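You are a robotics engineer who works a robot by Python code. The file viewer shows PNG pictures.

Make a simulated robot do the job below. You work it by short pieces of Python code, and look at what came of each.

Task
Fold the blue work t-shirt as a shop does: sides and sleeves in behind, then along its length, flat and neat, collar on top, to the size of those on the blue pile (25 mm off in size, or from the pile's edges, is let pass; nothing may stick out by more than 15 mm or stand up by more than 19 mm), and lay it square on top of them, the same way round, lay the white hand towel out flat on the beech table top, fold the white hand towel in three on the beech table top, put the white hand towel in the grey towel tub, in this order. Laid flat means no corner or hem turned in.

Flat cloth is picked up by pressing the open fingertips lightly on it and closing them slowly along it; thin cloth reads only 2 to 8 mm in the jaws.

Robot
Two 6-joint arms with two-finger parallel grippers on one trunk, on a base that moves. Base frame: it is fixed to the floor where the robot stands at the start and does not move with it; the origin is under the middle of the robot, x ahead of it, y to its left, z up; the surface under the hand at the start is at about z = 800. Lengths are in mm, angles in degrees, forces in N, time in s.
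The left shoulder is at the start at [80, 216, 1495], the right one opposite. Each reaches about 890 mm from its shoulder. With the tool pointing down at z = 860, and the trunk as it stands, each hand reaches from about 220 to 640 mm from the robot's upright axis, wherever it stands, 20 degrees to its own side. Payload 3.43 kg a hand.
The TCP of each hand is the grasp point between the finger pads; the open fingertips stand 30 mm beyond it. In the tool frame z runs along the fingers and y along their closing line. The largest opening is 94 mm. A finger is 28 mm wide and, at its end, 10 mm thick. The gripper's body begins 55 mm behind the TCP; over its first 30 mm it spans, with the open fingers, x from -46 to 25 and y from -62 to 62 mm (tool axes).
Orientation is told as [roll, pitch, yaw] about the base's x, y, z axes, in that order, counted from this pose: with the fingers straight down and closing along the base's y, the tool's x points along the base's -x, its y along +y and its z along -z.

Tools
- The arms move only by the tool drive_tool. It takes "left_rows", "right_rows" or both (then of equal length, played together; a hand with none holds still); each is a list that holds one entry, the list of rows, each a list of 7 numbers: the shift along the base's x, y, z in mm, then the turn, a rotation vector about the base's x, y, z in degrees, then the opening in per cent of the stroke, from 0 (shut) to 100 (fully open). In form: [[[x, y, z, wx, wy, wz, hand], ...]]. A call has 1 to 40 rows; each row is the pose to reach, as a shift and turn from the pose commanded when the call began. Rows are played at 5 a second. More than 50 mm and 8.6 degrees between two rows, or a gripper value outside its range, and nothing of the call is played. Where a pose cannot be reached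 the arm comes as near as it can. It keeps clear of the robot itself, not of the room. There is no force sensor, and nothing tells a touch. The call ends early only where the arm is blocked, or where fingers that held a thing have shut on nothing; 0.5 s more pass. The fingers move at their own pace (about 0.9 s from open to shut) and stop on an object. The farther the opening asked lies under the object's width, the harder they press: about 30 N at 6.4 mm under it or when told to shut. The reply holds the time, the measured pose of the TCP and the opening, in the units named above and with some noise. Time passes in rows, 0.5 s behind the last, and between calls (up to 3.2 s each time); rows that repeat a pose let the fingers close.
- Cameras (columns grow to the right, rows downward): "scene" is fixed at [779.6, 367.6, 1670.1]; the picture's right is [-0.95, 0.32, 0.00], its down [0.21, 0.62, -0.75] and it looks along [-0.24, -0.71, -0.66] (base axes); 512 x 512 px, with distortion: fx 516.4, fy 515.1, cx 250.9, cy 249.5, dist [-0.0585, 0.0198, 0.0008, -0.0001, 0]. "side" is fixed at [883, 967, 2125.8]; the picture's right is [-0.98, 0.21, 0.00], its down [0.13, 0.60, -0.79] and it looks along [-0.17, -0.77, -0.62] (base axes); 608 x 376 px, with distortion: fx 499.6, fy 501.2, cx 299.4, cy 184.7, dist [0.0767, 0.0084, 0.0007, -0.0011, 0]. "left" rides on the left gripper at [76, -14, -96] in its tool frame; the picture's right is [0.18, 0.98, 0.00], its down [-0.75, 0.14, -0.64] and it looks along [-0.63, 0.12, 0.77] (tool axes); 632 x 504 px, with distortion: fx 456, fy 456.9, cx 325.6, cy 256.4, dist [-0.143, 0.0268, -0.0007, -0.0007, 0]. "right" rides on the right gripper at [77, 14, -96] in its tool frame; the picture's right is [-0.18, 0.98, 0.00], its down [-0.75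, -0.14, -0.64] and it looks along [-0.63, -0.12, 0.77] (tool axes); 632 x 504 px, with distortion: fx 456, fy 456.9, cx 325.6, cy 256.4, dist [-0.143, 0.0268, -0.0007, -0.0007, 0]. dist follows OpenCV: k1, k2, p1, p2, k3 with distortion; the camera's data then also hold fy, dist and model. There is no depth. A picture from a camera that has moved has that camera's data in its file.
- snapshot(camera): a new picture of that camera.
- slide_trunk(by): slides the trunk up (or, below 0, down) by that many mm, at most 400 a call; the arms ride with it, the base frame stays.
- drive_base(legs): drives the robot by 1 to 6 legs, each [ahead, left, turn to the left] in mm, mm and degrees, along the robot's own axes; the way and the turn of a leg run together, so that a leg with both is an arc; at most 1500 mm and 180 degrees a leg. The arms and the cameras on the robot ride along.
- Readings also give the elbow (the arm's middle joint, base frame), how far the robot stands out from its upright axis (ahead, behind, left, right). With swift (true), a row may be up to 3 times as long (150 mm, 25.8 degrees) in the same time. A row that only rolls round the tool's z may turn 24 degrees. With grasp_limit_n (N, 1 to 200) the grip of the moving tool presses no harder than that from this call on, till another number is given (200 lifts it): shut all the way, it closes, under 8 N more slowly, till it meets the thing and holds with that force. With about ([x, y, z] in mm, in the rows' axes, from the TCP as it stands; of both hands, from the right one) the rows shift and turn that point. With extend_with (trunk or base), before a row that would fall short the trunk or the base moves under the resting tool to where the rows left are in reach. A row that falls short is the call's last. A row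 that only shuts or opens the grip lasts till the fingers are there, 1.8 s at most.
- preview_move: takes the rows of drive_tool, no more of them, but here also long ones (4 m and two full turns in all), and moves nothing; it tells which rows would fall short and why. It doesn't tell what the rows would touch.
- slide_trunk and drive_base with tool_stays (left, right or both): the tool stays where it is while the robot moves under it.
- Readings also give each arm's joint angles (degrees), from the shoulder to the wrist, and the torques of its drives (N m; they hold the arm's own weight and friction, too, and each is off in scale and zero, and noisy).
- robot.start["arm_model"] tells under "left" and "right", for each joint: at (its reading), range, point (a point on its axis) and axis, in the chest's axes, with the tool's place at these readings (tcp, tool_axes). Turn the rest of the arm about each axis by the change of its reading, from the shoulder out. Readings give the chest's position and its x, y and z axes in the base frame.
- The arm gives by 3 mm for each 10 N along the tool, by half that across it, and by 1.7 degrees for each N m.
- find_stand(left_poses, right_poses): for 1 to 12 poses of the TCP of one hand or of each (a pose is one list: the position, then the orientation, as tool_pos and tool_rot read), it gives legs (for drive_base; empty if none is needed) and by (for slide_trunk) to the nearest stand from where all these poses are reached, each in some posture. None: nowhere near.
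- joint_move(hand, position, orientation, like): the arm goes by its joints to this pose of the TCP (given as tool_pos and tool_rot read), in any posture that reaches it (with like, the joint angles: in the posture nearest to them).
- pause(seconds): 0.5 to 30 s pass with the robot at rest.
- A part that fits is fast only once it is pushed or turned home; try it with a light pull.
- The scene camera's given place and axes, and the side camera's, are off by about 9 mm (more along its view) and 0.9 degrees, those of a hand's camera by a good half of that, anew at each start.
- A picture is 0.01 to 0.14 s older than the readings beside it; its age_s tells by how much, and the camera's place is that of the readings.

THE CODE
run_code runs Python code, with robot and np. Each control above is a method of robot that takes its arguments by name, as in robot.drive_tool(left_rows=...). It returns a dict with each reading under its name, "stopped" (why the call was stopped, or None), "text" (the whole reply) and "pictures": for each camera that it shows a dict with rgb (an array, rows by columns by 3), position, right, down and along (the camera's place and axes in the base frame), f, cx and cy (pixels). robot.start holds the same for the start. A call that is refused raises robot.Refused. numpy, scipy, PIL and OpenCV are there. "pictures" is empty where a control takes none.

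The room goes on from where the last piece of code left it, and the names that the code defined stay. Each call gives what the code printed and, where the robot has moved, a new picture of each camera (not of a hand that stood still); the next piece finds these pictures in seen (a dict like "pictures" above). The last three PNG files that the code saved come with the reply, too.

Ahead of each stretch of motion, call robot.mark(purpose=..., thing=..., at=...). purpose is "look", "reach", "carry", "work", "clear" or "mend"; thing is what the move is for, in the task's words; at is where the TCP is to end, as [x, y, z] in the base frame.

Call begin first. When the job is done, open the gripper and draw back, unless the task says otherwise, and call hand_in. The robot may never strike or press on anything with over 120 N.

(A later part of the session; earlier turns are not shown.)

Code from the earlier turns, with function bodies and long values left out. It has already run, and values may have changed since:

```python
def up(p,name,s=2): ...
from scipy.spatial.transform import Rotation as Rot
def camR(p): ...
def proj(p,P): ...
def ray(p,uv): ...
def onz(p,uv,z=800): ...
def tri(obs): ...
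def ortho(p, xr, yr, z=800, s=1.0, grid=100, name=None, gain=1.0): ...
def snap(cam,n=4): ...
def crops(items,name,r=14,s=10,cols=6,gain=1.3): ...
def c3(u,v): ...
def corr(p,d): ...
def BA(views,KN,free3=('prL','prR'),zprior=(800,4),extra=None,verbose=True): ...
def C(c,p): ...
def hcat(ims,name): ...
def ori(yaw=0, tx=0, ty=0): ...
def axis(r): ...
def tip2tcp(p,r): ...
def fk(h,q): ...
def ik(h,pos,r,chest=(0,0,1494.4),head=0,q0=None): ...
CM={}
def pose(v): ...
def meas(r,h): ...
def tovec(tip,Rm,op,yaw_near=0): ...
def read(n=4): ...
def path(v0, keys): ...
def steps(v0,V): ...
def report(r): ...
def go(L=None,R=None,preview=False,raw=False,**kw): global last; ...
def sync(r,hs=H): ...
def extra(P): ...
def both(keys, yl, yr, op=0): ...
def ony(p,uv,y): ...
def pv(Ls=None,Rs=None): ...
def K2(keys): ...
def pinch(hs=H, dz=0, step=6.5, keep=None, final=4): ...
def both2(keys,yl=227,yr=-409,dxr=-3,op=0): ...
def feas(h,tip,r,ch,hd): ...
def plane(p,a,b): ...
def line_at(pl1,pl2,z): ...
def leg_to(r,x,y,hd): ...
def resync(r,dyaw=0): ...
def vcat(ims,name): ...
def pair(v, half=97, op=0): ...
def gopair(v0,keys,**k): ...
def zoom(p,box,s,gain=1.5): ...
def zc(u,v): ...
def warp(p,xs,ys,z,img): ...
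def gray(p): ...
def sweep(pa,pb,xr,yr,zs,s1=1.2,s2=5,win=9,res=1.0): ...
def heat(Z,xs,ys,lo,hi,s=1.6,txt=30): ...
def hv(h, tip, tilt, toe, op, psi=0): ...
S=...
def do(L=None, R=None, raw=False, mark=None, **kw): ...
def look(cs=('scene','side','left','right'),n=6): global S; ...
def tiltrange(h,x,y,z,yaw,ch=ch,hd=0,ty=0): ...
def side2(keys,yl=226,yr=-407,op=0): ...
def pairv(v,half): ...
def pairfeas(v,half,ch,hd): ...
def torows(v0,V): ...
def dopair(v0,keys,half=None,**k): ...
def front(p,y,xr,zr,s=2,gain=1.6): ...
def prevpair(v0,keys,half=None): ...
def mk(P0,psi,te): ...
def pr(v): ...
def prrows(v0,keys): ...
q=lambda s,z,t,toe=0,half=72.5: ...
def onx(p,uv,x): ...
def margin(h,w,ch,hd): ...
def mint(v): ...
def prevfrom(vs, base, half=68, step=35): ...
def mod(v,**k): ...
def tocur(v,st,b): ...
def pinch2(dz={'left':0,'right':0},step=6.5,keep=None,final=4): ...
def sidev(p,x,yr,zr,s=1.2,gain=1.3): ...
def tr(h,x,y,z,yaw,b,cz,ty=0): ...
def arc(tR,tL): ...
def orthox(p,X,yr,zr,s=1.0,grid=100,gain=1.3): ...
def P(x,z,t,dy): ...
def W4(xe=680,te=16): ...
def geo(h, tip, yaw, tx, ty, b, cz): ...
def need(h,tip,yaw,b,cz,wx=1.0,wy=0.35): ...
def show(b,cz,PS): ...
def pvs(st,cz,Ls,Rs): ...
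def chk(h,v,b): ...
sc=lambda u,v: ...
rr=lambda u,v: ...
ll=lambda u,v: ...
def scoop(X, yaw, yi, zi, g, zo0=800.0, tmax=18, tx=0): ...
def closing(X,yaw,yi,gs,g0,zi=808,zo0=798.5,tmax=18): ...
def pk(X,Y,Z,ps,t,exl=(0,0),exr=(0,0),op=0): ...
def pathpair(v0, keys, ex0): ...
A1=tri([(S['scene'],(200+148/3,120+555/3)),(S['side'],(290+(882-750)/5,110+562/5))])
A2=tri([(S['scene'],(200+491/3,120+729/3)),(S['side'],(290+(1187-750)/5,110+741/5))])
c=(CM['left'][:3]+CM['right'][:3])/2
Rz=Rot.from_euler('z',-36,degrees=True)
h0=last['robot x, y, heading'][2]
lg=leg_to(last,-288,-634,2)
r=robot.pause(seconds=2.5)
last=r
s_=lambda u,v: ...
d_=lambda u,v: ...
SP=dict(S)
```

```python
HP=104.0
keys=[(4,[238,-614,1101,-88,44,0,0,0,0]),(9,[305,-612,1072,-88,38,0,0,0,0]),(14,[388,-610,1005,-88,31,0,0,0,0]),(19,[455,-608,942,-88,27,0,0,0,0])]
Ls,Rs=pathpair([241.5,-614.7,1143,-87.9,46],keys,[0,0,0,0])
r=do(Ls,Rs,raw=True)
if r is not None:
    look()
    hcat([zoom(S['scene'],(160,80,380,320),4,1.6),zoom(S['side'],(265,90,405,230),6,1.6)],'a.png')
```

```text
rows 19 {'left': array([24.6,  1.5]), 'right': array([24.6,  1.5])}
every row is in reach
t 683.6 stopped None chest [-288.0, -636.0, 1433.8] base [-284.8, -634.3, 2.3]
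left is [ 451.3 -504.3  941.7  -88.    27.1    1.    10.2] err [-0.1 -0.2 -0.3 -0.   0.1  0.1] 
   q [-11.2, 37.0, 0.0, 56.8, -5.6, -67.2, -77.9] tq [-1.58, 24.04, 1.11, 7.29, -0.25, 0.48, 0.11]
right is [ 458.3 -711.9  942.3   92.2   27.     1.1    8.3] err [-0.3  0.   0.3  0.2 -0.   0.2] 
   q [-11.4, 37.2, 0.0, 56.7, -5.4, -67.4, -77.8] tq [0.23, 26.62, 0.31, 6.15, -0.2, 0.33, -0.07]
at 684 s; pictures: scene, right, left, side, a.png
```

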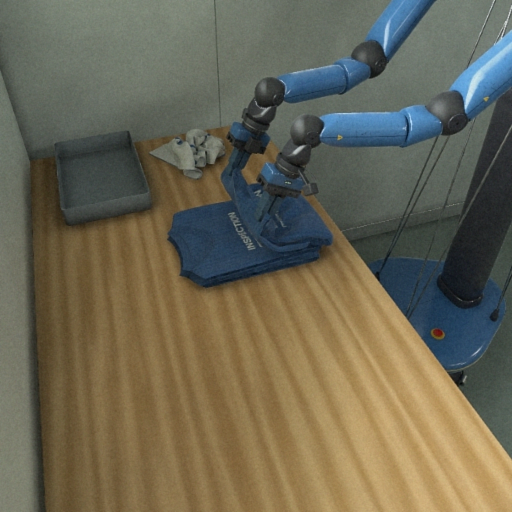

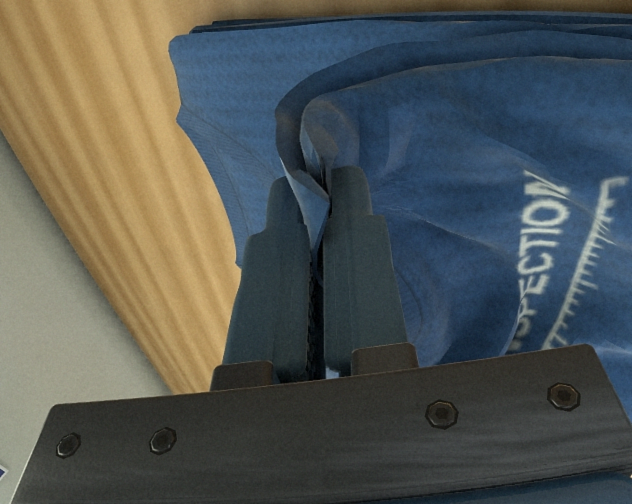

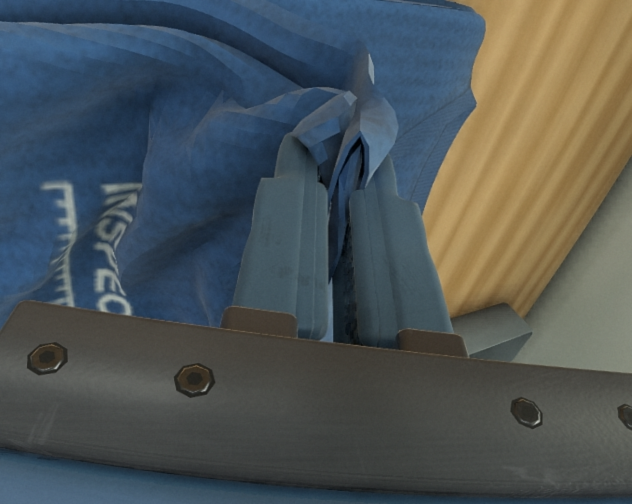

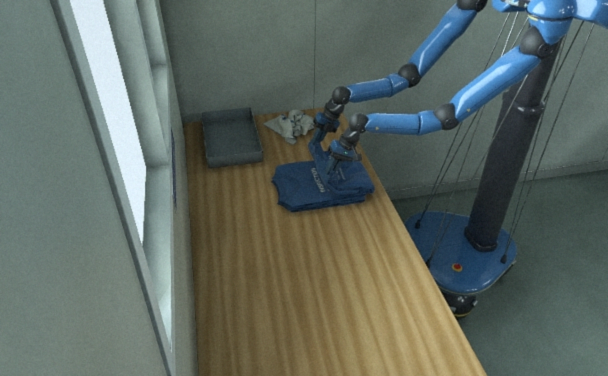

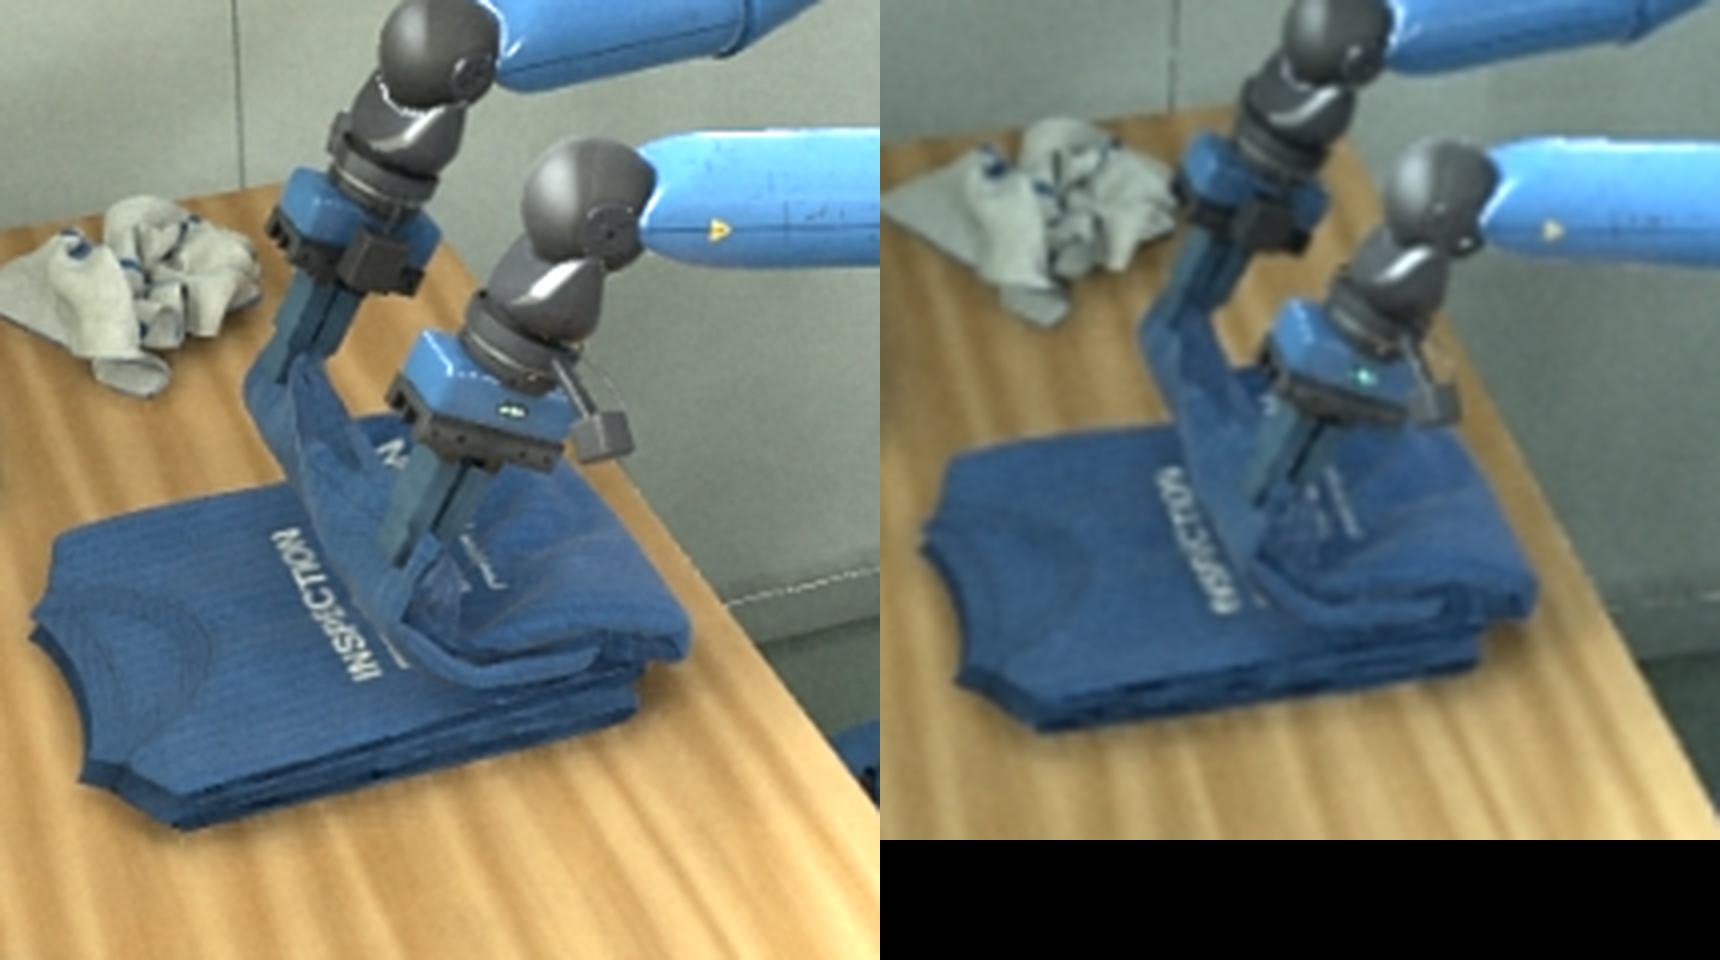

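```python
cur=[CM['left']],[CM['right']]
endp=[pk(520,-606,885,-88,10),pk(572,-604,853,-88,-10),pk(580,-604,853,-88,-20),pk(660,-601,856,-88,5)]
for cz_ in (1434,1380,1345):
    print(cz_,pvs((-8,-622,2),cz_,[CM['left']]+[p[0] for p in endp],[CM['right']]+[p[1] for p in endp])[:260])
```

```text
1434 left hand would fall short: row 4, 5 (row 4: the arm is stretched; short by 5.0 mm and 3.0 degrees; another posture of the arm reaches the last pose; with extend_with the robot looks for a place from which the rows are in reach)
right hand would fall short: ro
1380 every row is in reach
1345 every row is in reach
at 684 s; pictures: scene, side
```

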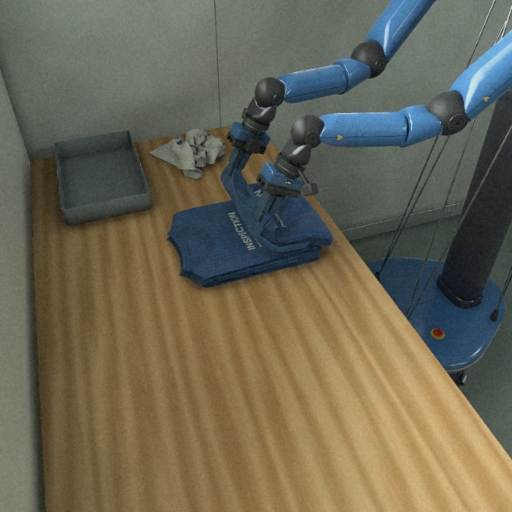

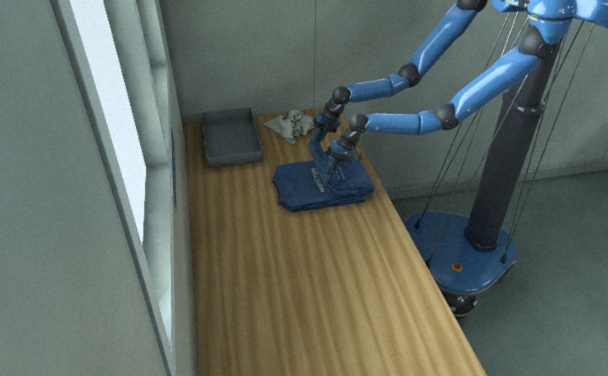

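```python
lg=leg_to(last,-6,-622,2); print(lg)
r=robot.drive_base(legs=[lg],tool_stays='both'); print(r['stopped']); last=r
r=robot.slide_trunk(by=-75,tool_stays='both'); print(r['stopped']); last=r
r=robot.pause(seconds=0.5); last=r; resync(r,0); report(r)
c=(CM['left']+CM['right'])/2
keys=[(5,[512,-606,898,-88,14,0,0,0,0]),(11,[556,-605,862,-88,-8,0,0,0,0])]
Ls,Rs=pathpair([c[0],c[1],c[2],-88,27],keys,[0,0,0,0])
r=do(Ls,Rs,raw=True)
if r is not None:
    look()
    hcat([zoom(S['scene'],(140,110,360,320),4,1.6),zoom(S['side'],(255,100,395,230),6,1.6)],'a.png')
    hcat([ortho(S['left'],(240,690),(-790,-420),z=848,s=2,grid=50,gain=1.5),ortho(S['right'],(240,690),(-790,-420),z=848,s=2,grid=50,gain=1.7)],'b.png')
```

```text
[279.06549751564046, 1.8319457673811916, -0.2999999999999998]
None
None
{'left': array([ 452.4, -502.9,  942.3,  -88.2,   27.2,    0.9,    0. ]), 'right': array([ 459.8, -710. ,  942. ,   92.1,   27.1,    1.1,    0. ])}
t 692.0 stopped None chest [-8.2, -624.6, 1359.1] base [-8.4, -620.0, 1.7]
left is [ 452.4 -502.9  942.3  -88.2   27.2    0.9   10.2] err [0. 0. 0. 0. 0. 0.] 
   q [-21.5, -2.9, 0.0, 128.8, -9.8, -100.2, -72.5] tq [-1.53, 10.05, 1.11, 6.48, -0.24, 0.39, 0.07]
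right is [ 459.8 -710.   942.    92.1   27.1    1.1    8.3] err [0. 0. 0. 0. 0. 0.] 
   q [-22.4, -2.5, 0.0, 128.3, -10.0, -100.3, -71.9] tq [-0.22, 9.94, 0.37, 5.6, -0.4, 0.41, -0.06]
rows 11 {'left': array([19.6,  4.9]), 'right': array([19.6,  4.9])}
every row is in reach
t 694.6 stopped None chest [-9.2, -624.8, 1359.2] base [-8.5, -620.0, 1.7]
left is [ 551.1 -501.1  862.6  -88.    -8.2   -0.2   10. ] err [-1.2 -0.   0.6  0.  -0.2  0.1] 
   q [-12.0, 29.5, 0.0, 73.0, 1.8, -110.6, -77.3] tq [-1.77, 20.0, 1.12, 6.65, -0.18, 0.1, 0.12]
right is [ 558.8 -709.1  863.2   92.2   -8.1   -0.1    8.2] err [-0.9 -0.1  1.2  0.2 -0.1  0.2] 
   q [-12.2, 29.7, 0.0, 72.8, 2.0, -110.4, -77.6] tq [-0.05, 22.51, 0.25, 5.52, -0.17, 0.1, -0.06]
at 695 s; pictures: scene, right, left, side, a.png, b.png
```

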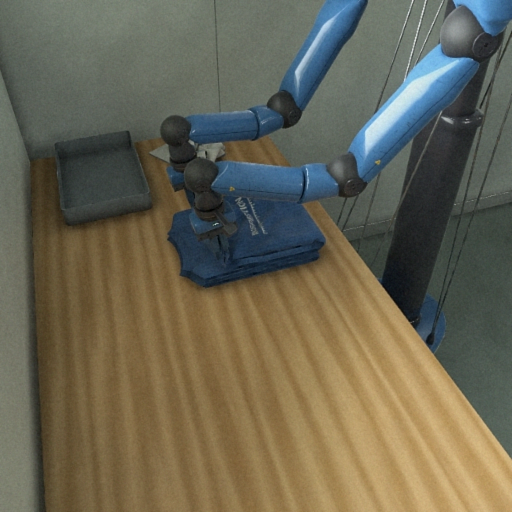

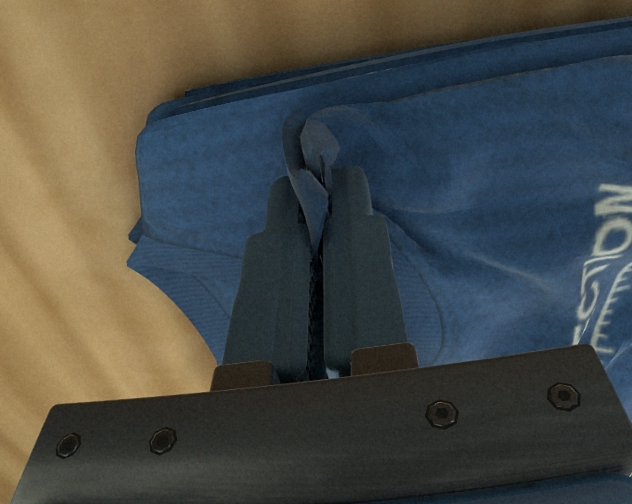

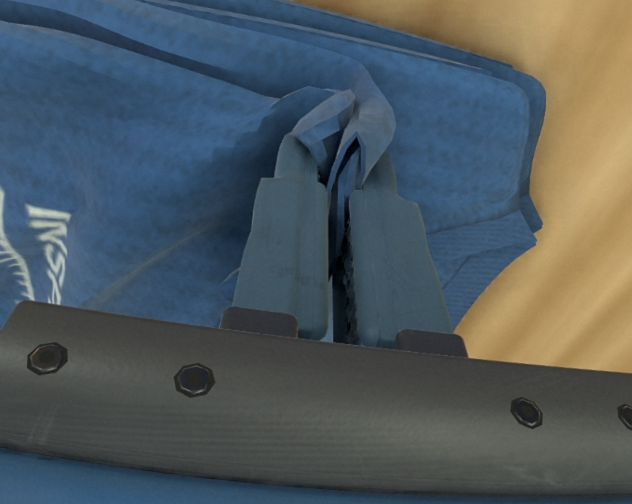

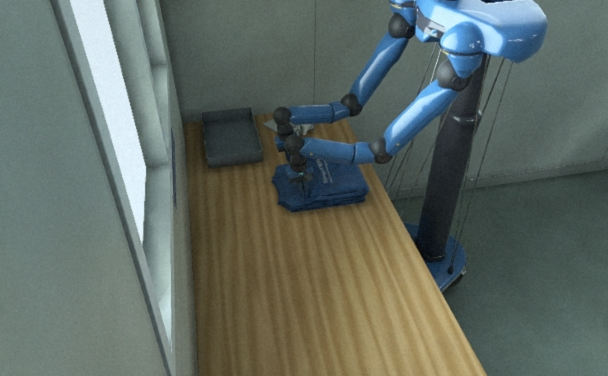

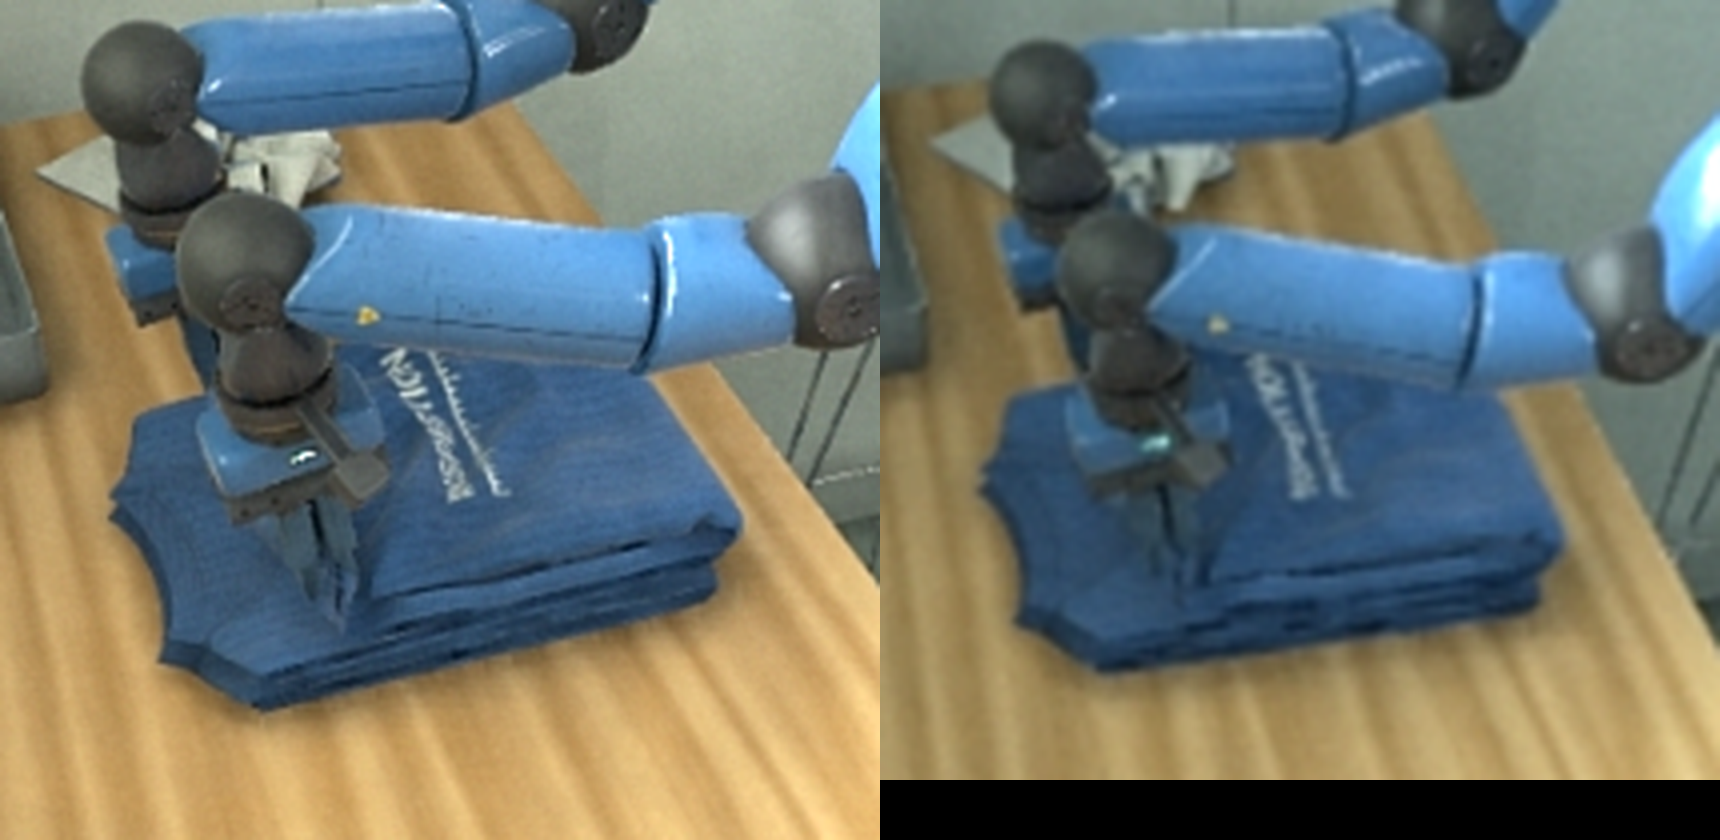

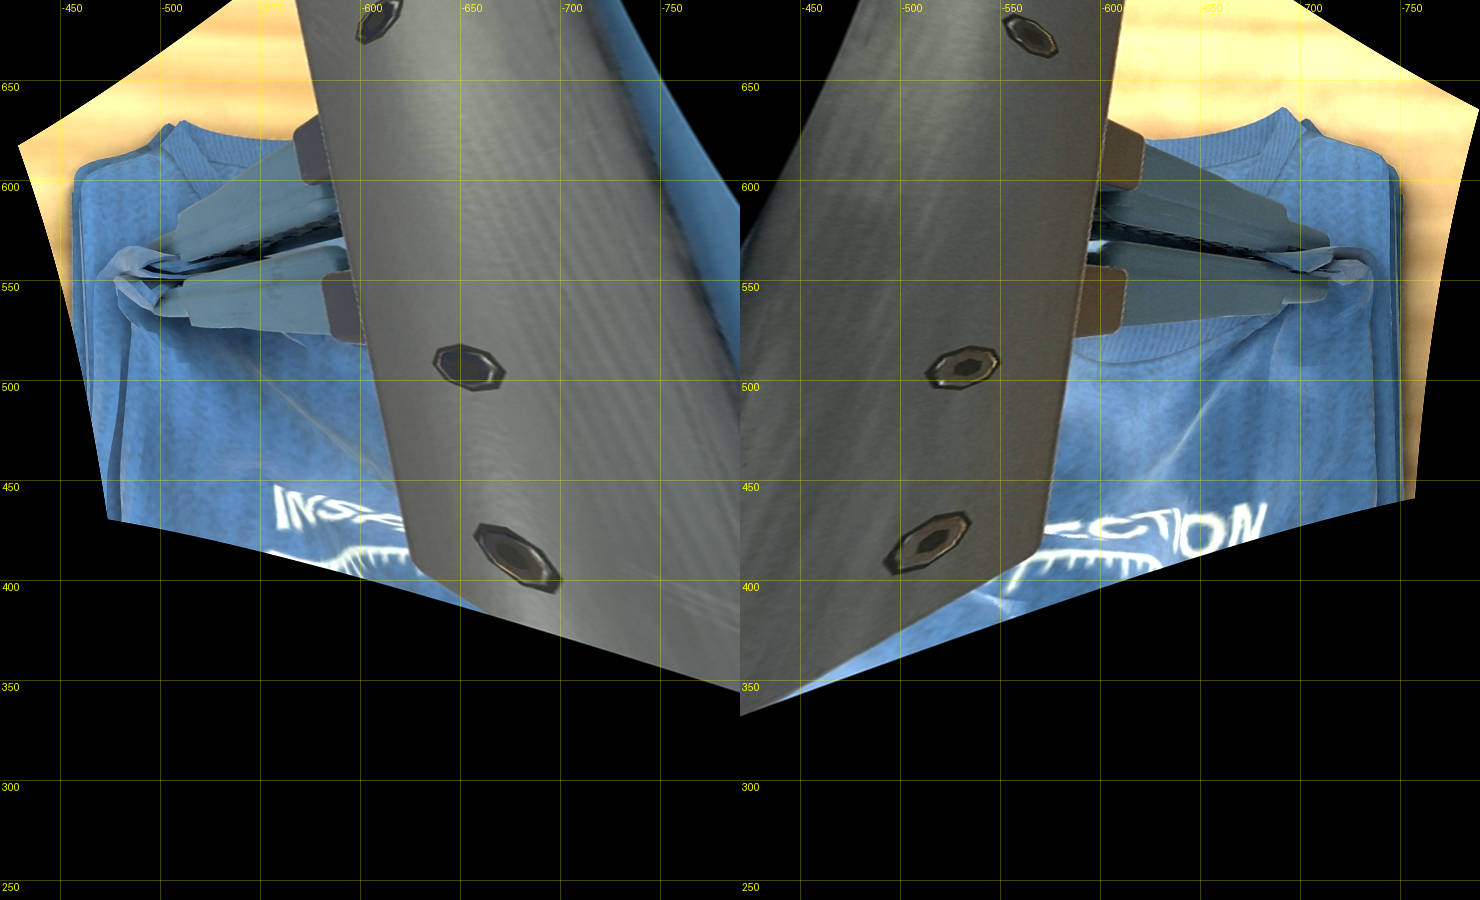

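```python
hcat([ortho(S['scene'],(240,690),(-790,-420),z=852,s=2,grid=50,gain=1.6),ortho(SP['scene'],(240,690),(-790,-420),z=832,s=2,grid=50,gain=1.6)],'a.png')
```

```text
at 695 s; pictures: a.png
```

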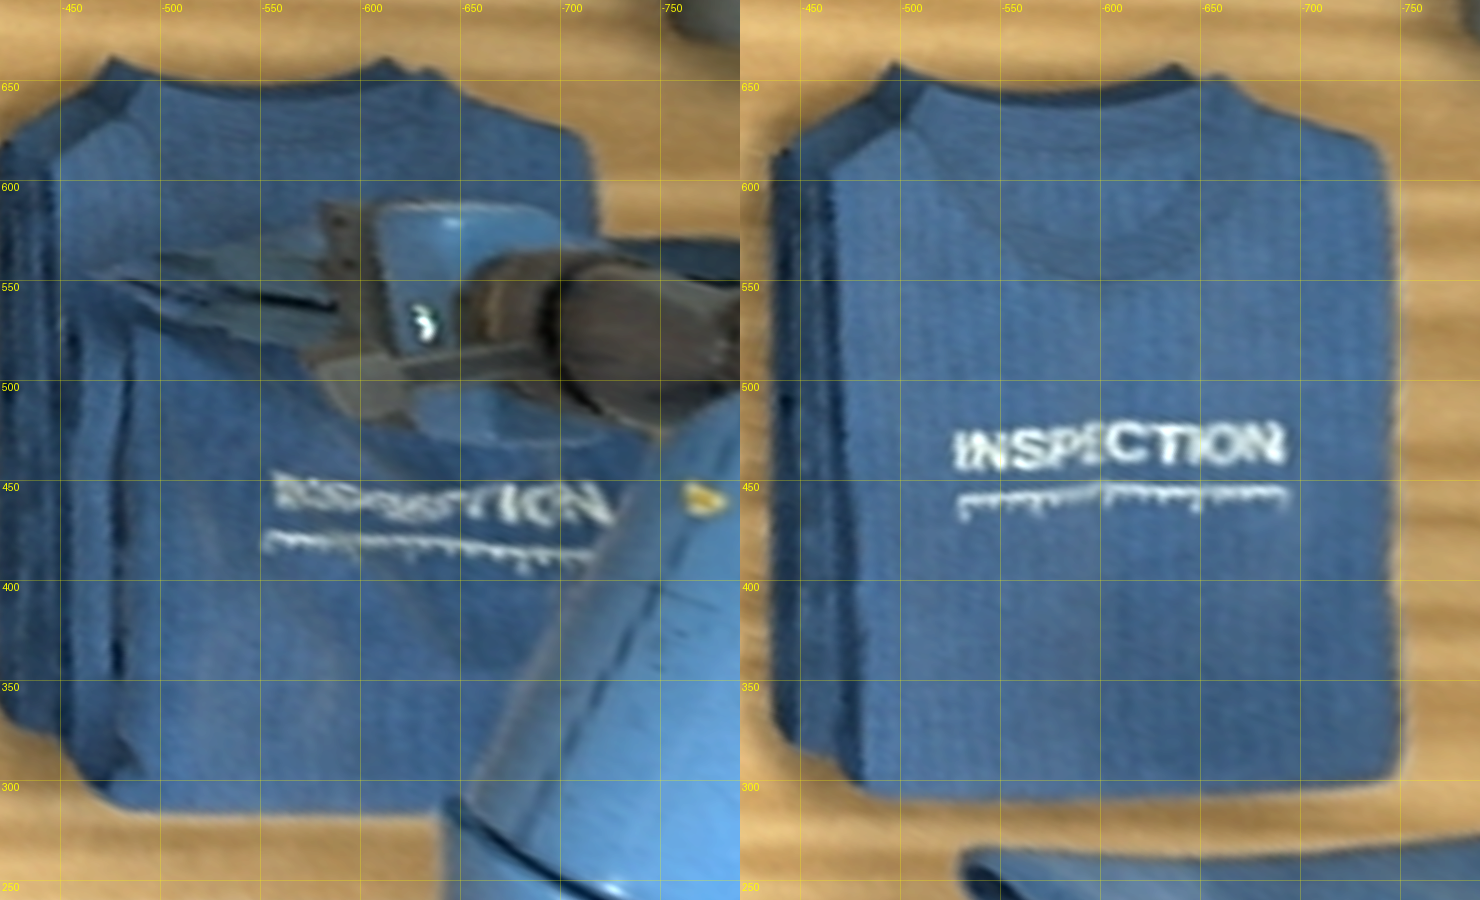

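```python
keys=[(4,[570,-604,855,-88,-16,0,0,0,0])]
Ls,Rs=pathpair([556,-605,862,-88,-8],keys,[0,0,0,0])
r=do(Ls,Rs,raw=True)
if r is not None:
    K=[(3,pk(579,-604,857,-88,-15,op=30)),(8,pk(628,-602,859,-88,-6,op=32)),(12,pk(655,-601,900,-88,4,op=40))]
    r=do([(n,p[0]) for n,p in K],[(n,p[1]) for n,p in K],mark=('clear','blue work t-shirt',[655,-601,930]))
if r is not None:
    look()
    hcat([zoom(S['scene'],(140,110,360,320),4,1.6),zoom(S['side'],(255,100,395,230),6,1.6)],'a.png')
    hcat([ortho(S['left'],(440,690),(-790,-420),z=850,s=2,grid=50,gain=1.5),ortho(S['right'],(440,690),(-790,-420),z=850,s=2,grid=50,gain=1.7)],'b.png')
```

```text
rows 4 {'left': array([6.8, 2.8]), 'right': array([6.8, 2.8])}
every row is in reach
t 695.7 stopped None chest [-9.5, -624.6, 1359.1] base [-8.5, -620.0, 1.7]
left is [ 564.8 -499.7  855.9  -88.   -16.2   -0.6   10.5] err [-1.5  0.4  0.9 -0.  -0.2 -0. ] 
   q [-11.0, 38.5, 0.0, 55.1, 3.3, -109.4, -78.3] tq [-0.78, 22.49, 1.06, 6.24, -0.34, 0.19, 0.07]
right is [ 572.2 -708.2  856.7   92.1  -16.1   -0.5    8.3] err [-1.4 -0.2  1.7  0.1 -0.1  0.1] 
   q [-11.4, 38.7, 0.0, 54.8, 3.4, -109.3, -78.2] tq [0.11, 24.17, 0.29, 5.44, -0.36, 0.2, -0.01]
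rows 12 {'left': array([15.8,  3.3]), 'right': array([15.8,  3.3])}
every row is in reach
t 698.6 stopped None chest [-7.9, -624.5, 1359.1] base [-8.4, -620.0, 1.7]
left is [ 650.8 -496.8  899.7  -87.9    4.     0.    40.5] err [-0.6  0.3 -0.3  0.1  0.  -0.1] 
   q [-10.9, 39.4, 0.0, 63.0, -0.7, -98.4, -79.0] tq [-1.44, 23.3, 1.11, 6.61, 0.0, -0.02, 0.09]
right is [ 659.  -705.4  900.8   92.1    4.     0.1   40.5] err [ 0.4 -0.5  0.8  0.1 -0.   0. ] 
   q [-11.3, 39.8, 0.0, 62.4, -0.8, -98.2, -79.1] tq [-0.52, 25.99, 0.28, 5.8, -0.16, 0.07, -0.15]
at 699 s; pictures: scene, right, left, side, a.png, b.png
```

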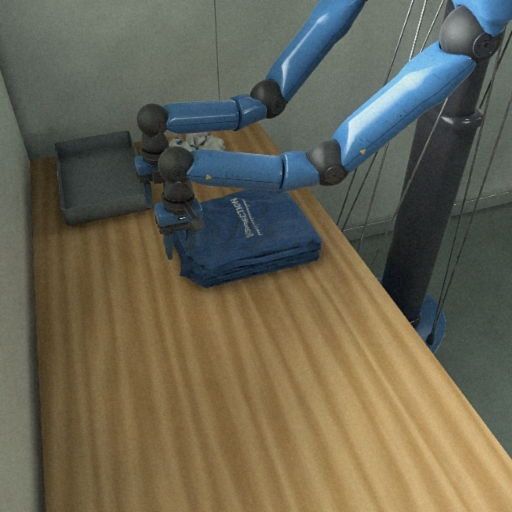

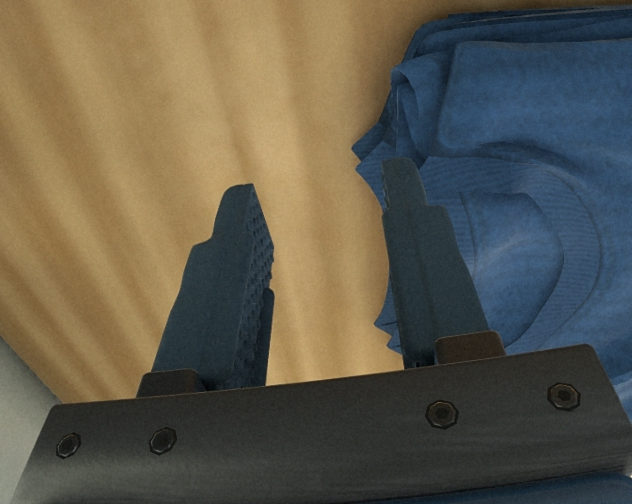

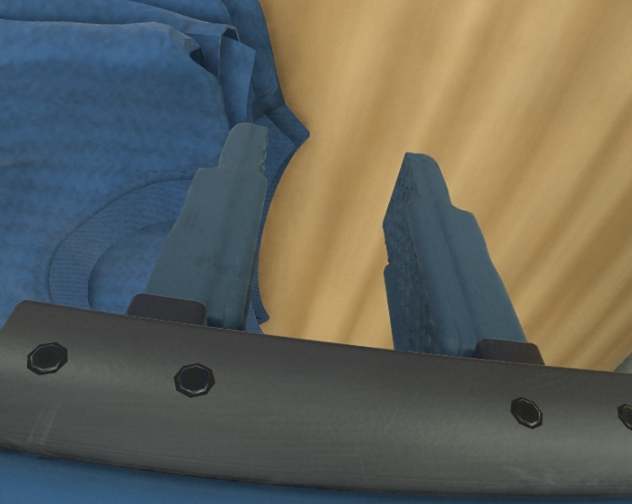

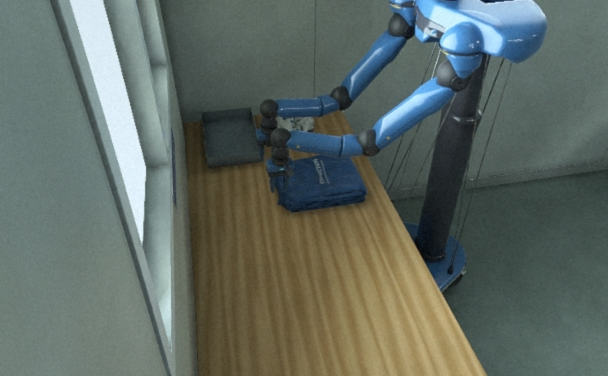

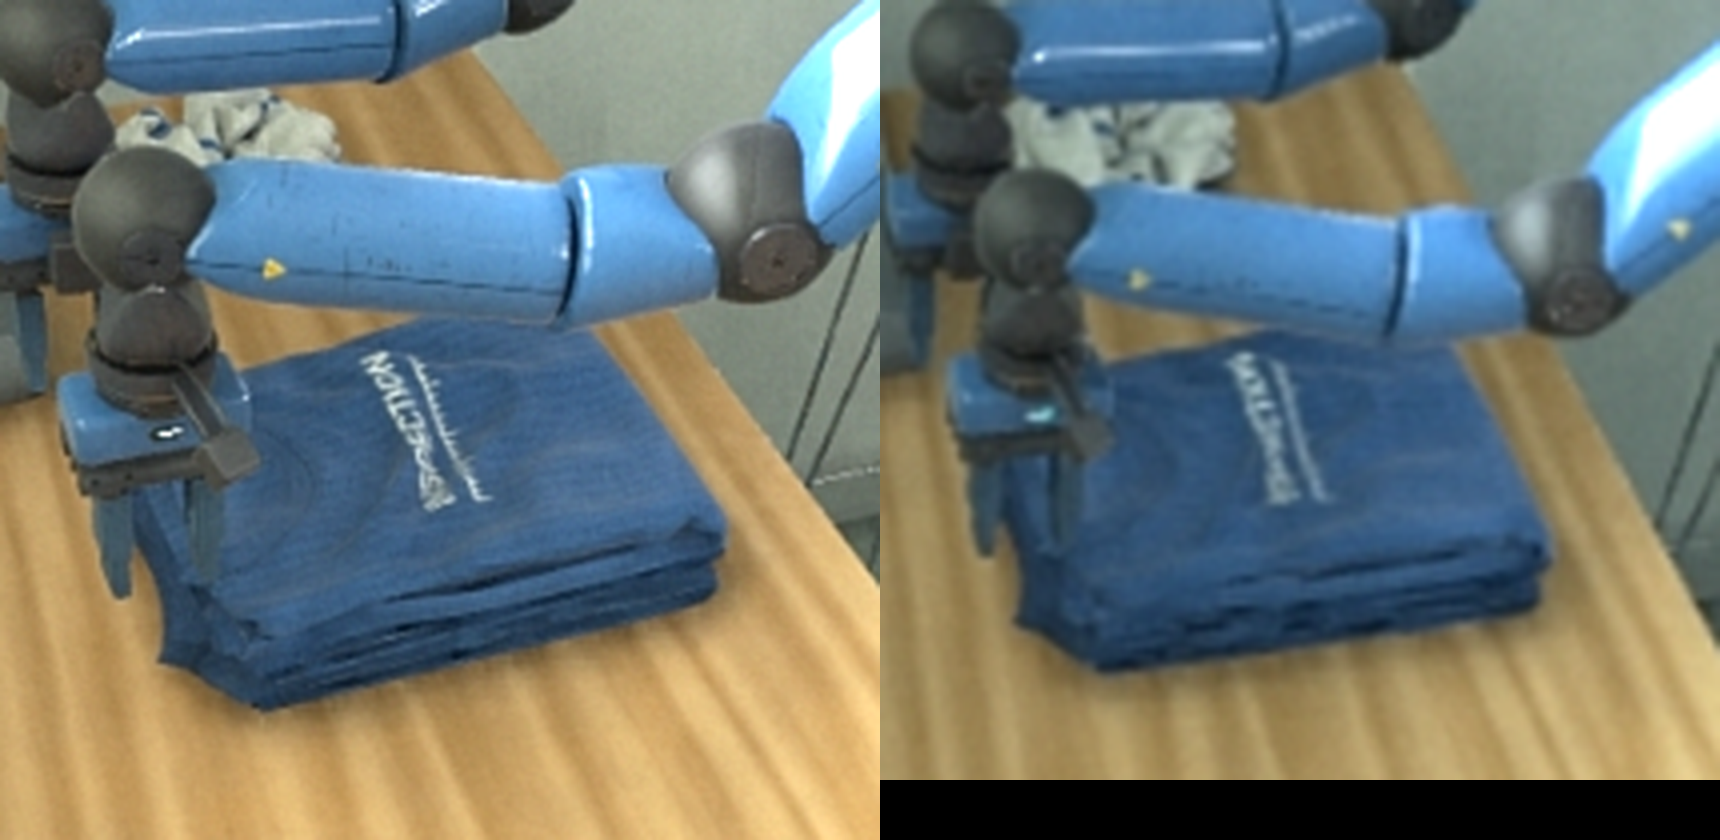

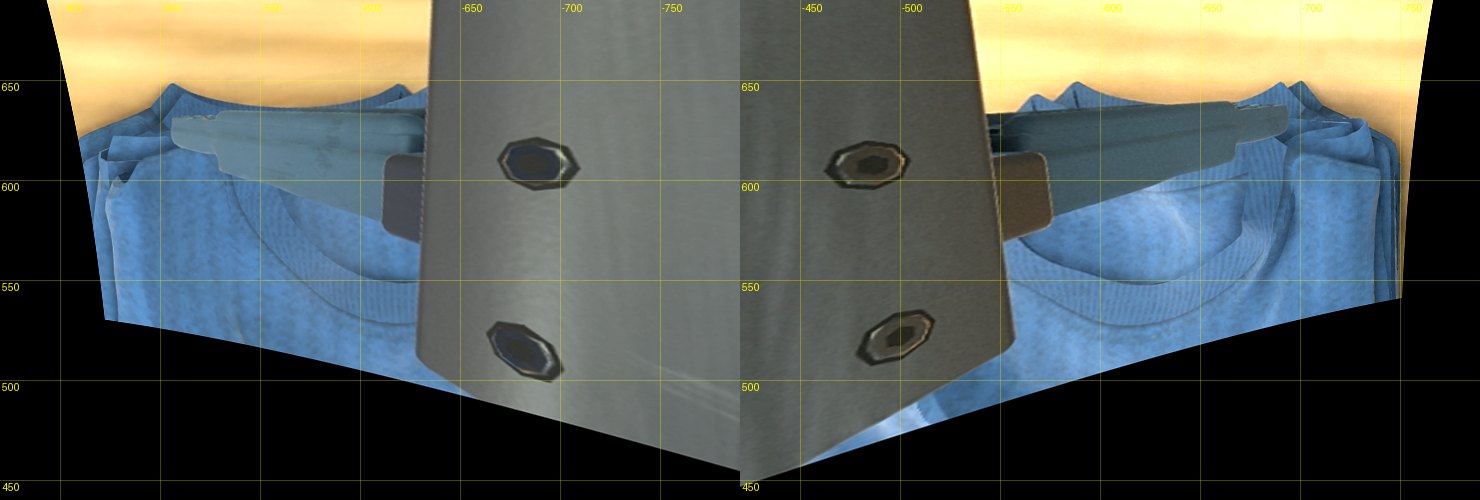

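```python
robot.mark(purpose='clear',thing='blue work t-shirt',at=[400,-712,1030])
r=robot.slide_trunk(by=100); last=r; resync(r,0)
V0=dict(look(('left','right')))
K=[(6,pk(520,-604,1000,-88,4,op=100))]
r=do([(n,p[0]) for n,p in K],[(n,p[1]) for n,p in K])
V1=dict(look(('left','right')))
hcat([ortho(V1['left'],(270,680),(-780,-440),z=855,s=2.2,grid=50,gain=1.4),ortho(V1['right'],(270,680),(-780,-440),z=855,s=2.2,grid=50,gain=1.6)],'b.png')
```

```text
{'left': array([ 651.2, -496.9,  999.2,  -87.9,    3.9,    0. ,   40. ]), 'right': array([ 659.1, -704.9,  999.9,   92.1,    3.9,    0.1,   40. ])}
rows 6 {'left': array([32.5,  0. ]), 'right': array([32.6,  0. ])}
every row is in reach
t 702.0 stopped None chest [-7.9, -624.5, 1458.4] base [-8.4, -620.0, 1.7]
left is [ 516.4 -499.9 1000.6  -87.9    4.     0.1   94. ] err [ 0.   0.1  0.6  0.1 -0.   0. ] 
   q [-14.1, 17.7, 0.0, 99.3, -1.1, -113.0, -76.1] tq [-1.65, 17.5, 1.1, 6.27, 0.09, -0.1, 0.11]
right is [ 522.8 -707.9 1000.7   92.1    4.     0.3   94. ] err [-0.8  0.   0.7  0.1 -0.   0.2] 
   q [-14.8, 17.8, 0.0, 99.0, -0.9, -112.9, -75.8] tq [-0.07, 18.94, 0.34, 5.24, 0.06, -0.05, -0.13]
at 702 s; pictures: scene, right, left, side, b.png
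```

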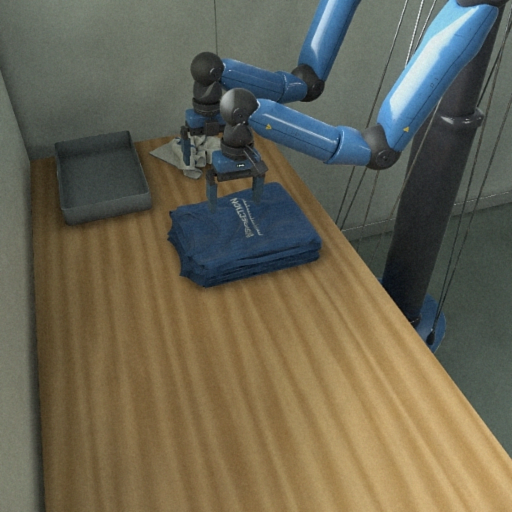

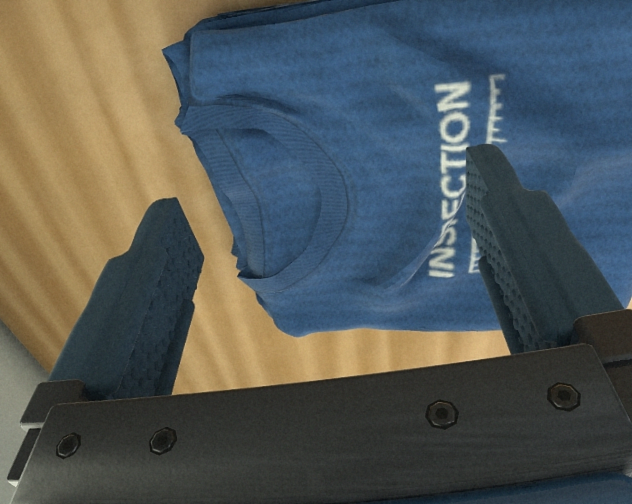

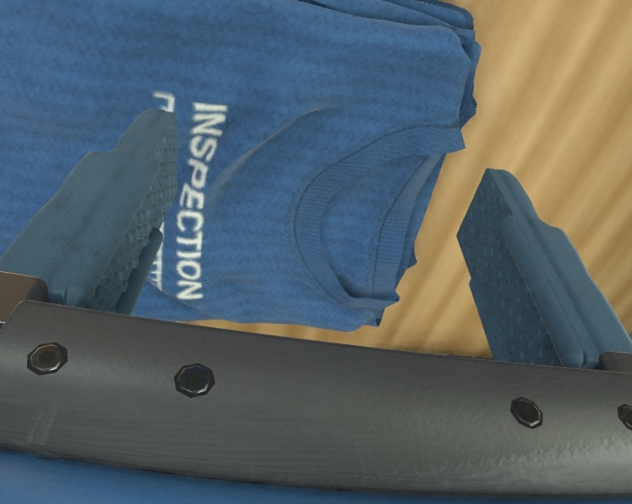

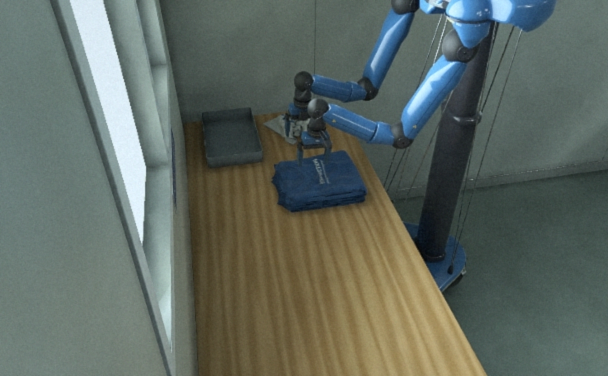

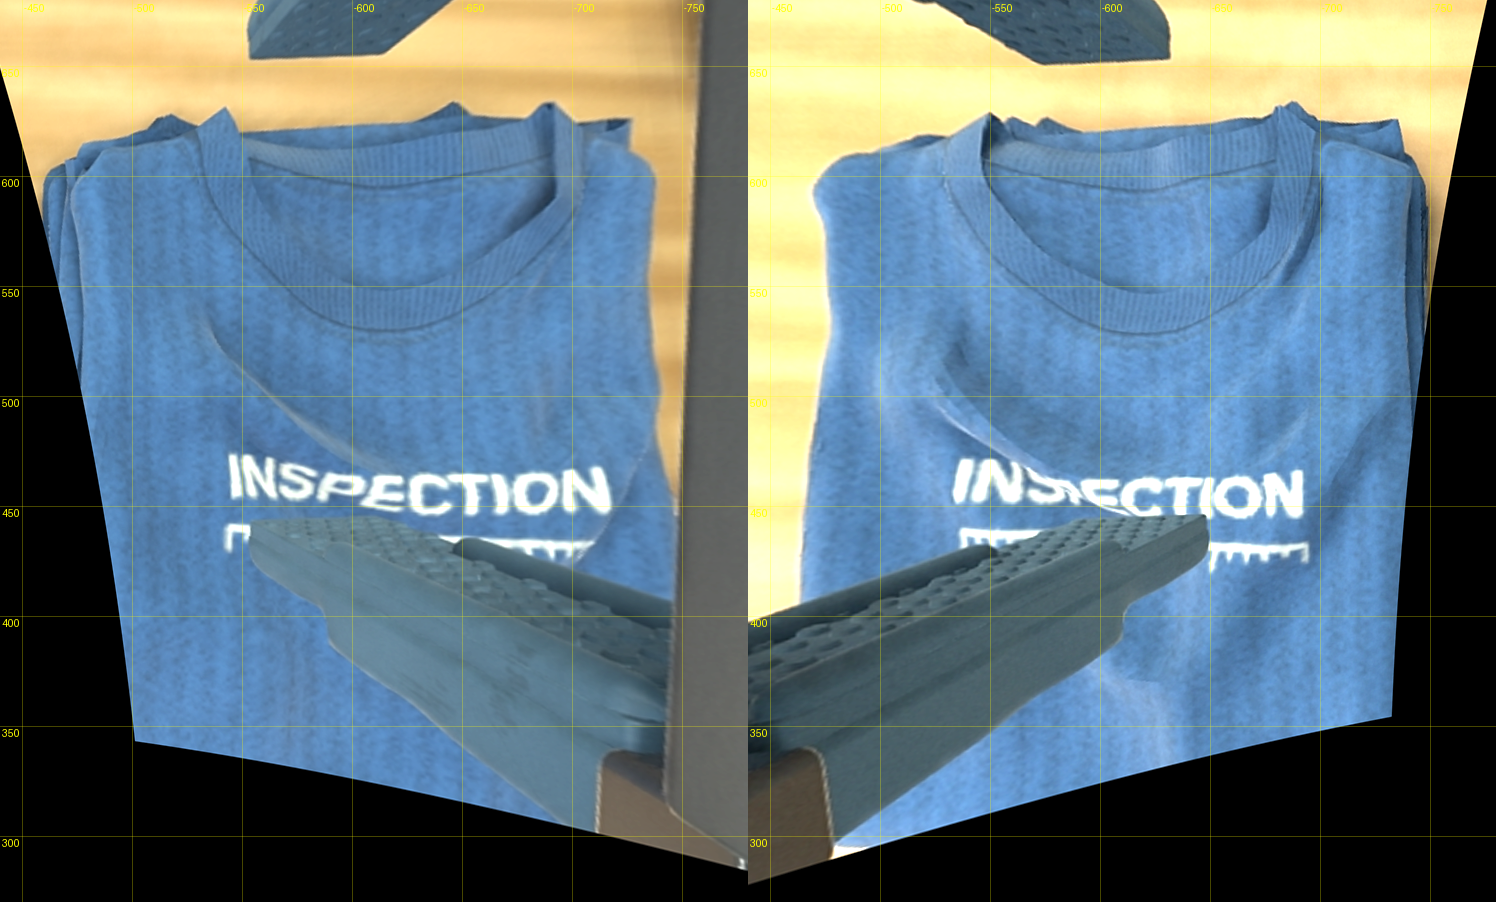

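```python
def shifted(p,dv):
    q=dict(p); q['position']=np.array(p['position'])+np.array(dv,float); return q
zs=np.arange(825,895,1.0)
best=[]
for dx in (0,1,1.5,2,2.5,3):
    xs,ys,V=sweep(V1['left'],shifted(V1['right'],(dx,0,0)),(450,630),(-730,-490),zs[::2],s1=.7,s2=3.5,win=5,res=.7)
    best.append((V.max(0).mean().round(3),dx))
print(best); dx=max(best)[1]
xs,ys,V=sweep(V1['left'],shifted(V1['right'],(dx,0,0)),(330,650),(-760,-455),zs,s1=.7,s2=3.5,win=5,res=.7)
Z=zs[V.argmax(0)]; Z[V.max(0)<0.3]=np.nan
heat(Z,xs,ys,835,885,s=2.2,txt=22).save('a.png')
```

```text
[(np.float32(0.502), 0), (np.float32(0.559), 1), (np.float32(0.582), 1.5), (np.float32(0.584), 2), (np.float32(0.563), 2.5), (np.float32(0.535), 3)]
at 702 s; pictures: a.png
```

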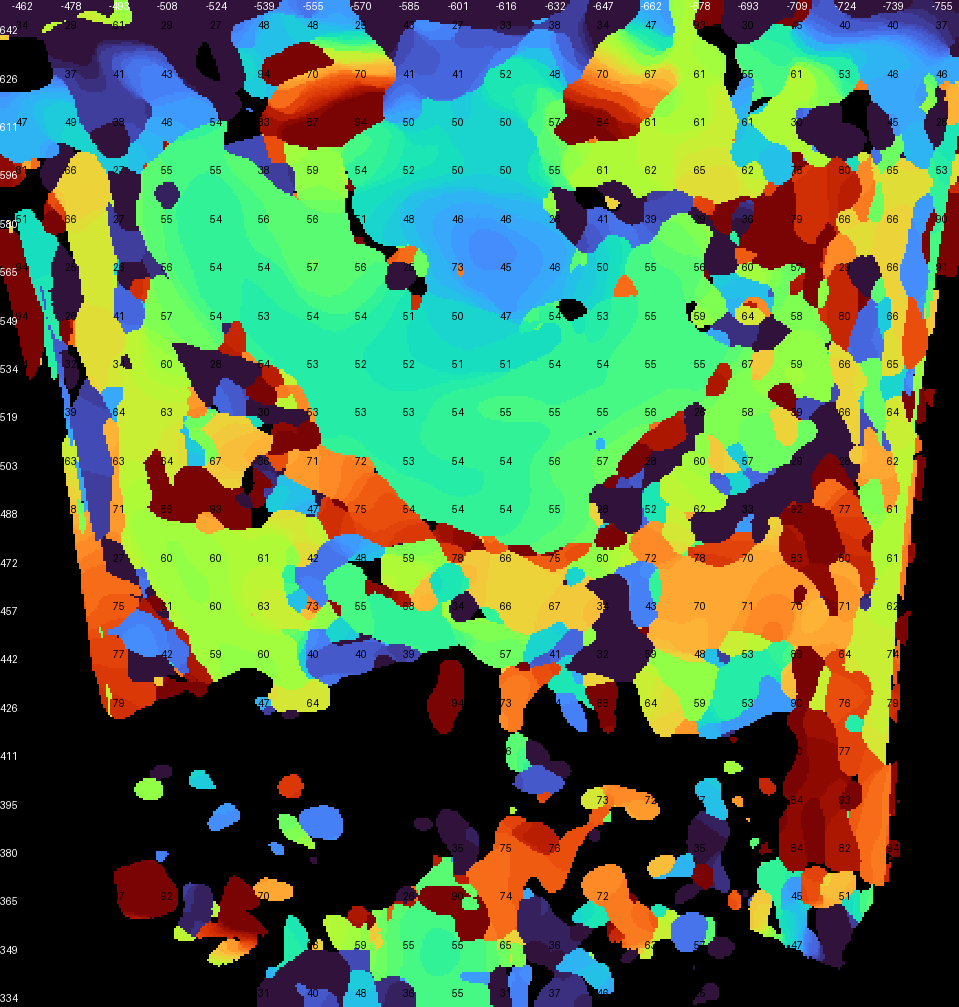

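```python
hcat([zoom(V0['left'],(0,0,330,330),3,1.5),zoom(V0['right'],(330,0,632,330),3,1.8)],'a.png')
hcat([zoom(V1['left'],(330,0,500,340),3,1.5),zoom(V1['right'],(140,10,320,350),3,1.8)],'b.png')
look(('scene','side'))
hcat([zoom(S['scene'],(160,170,330,295),8,1.9)],'c.png')
```

```text
at 702 s; pictures: a.png, b.png, c.png
```

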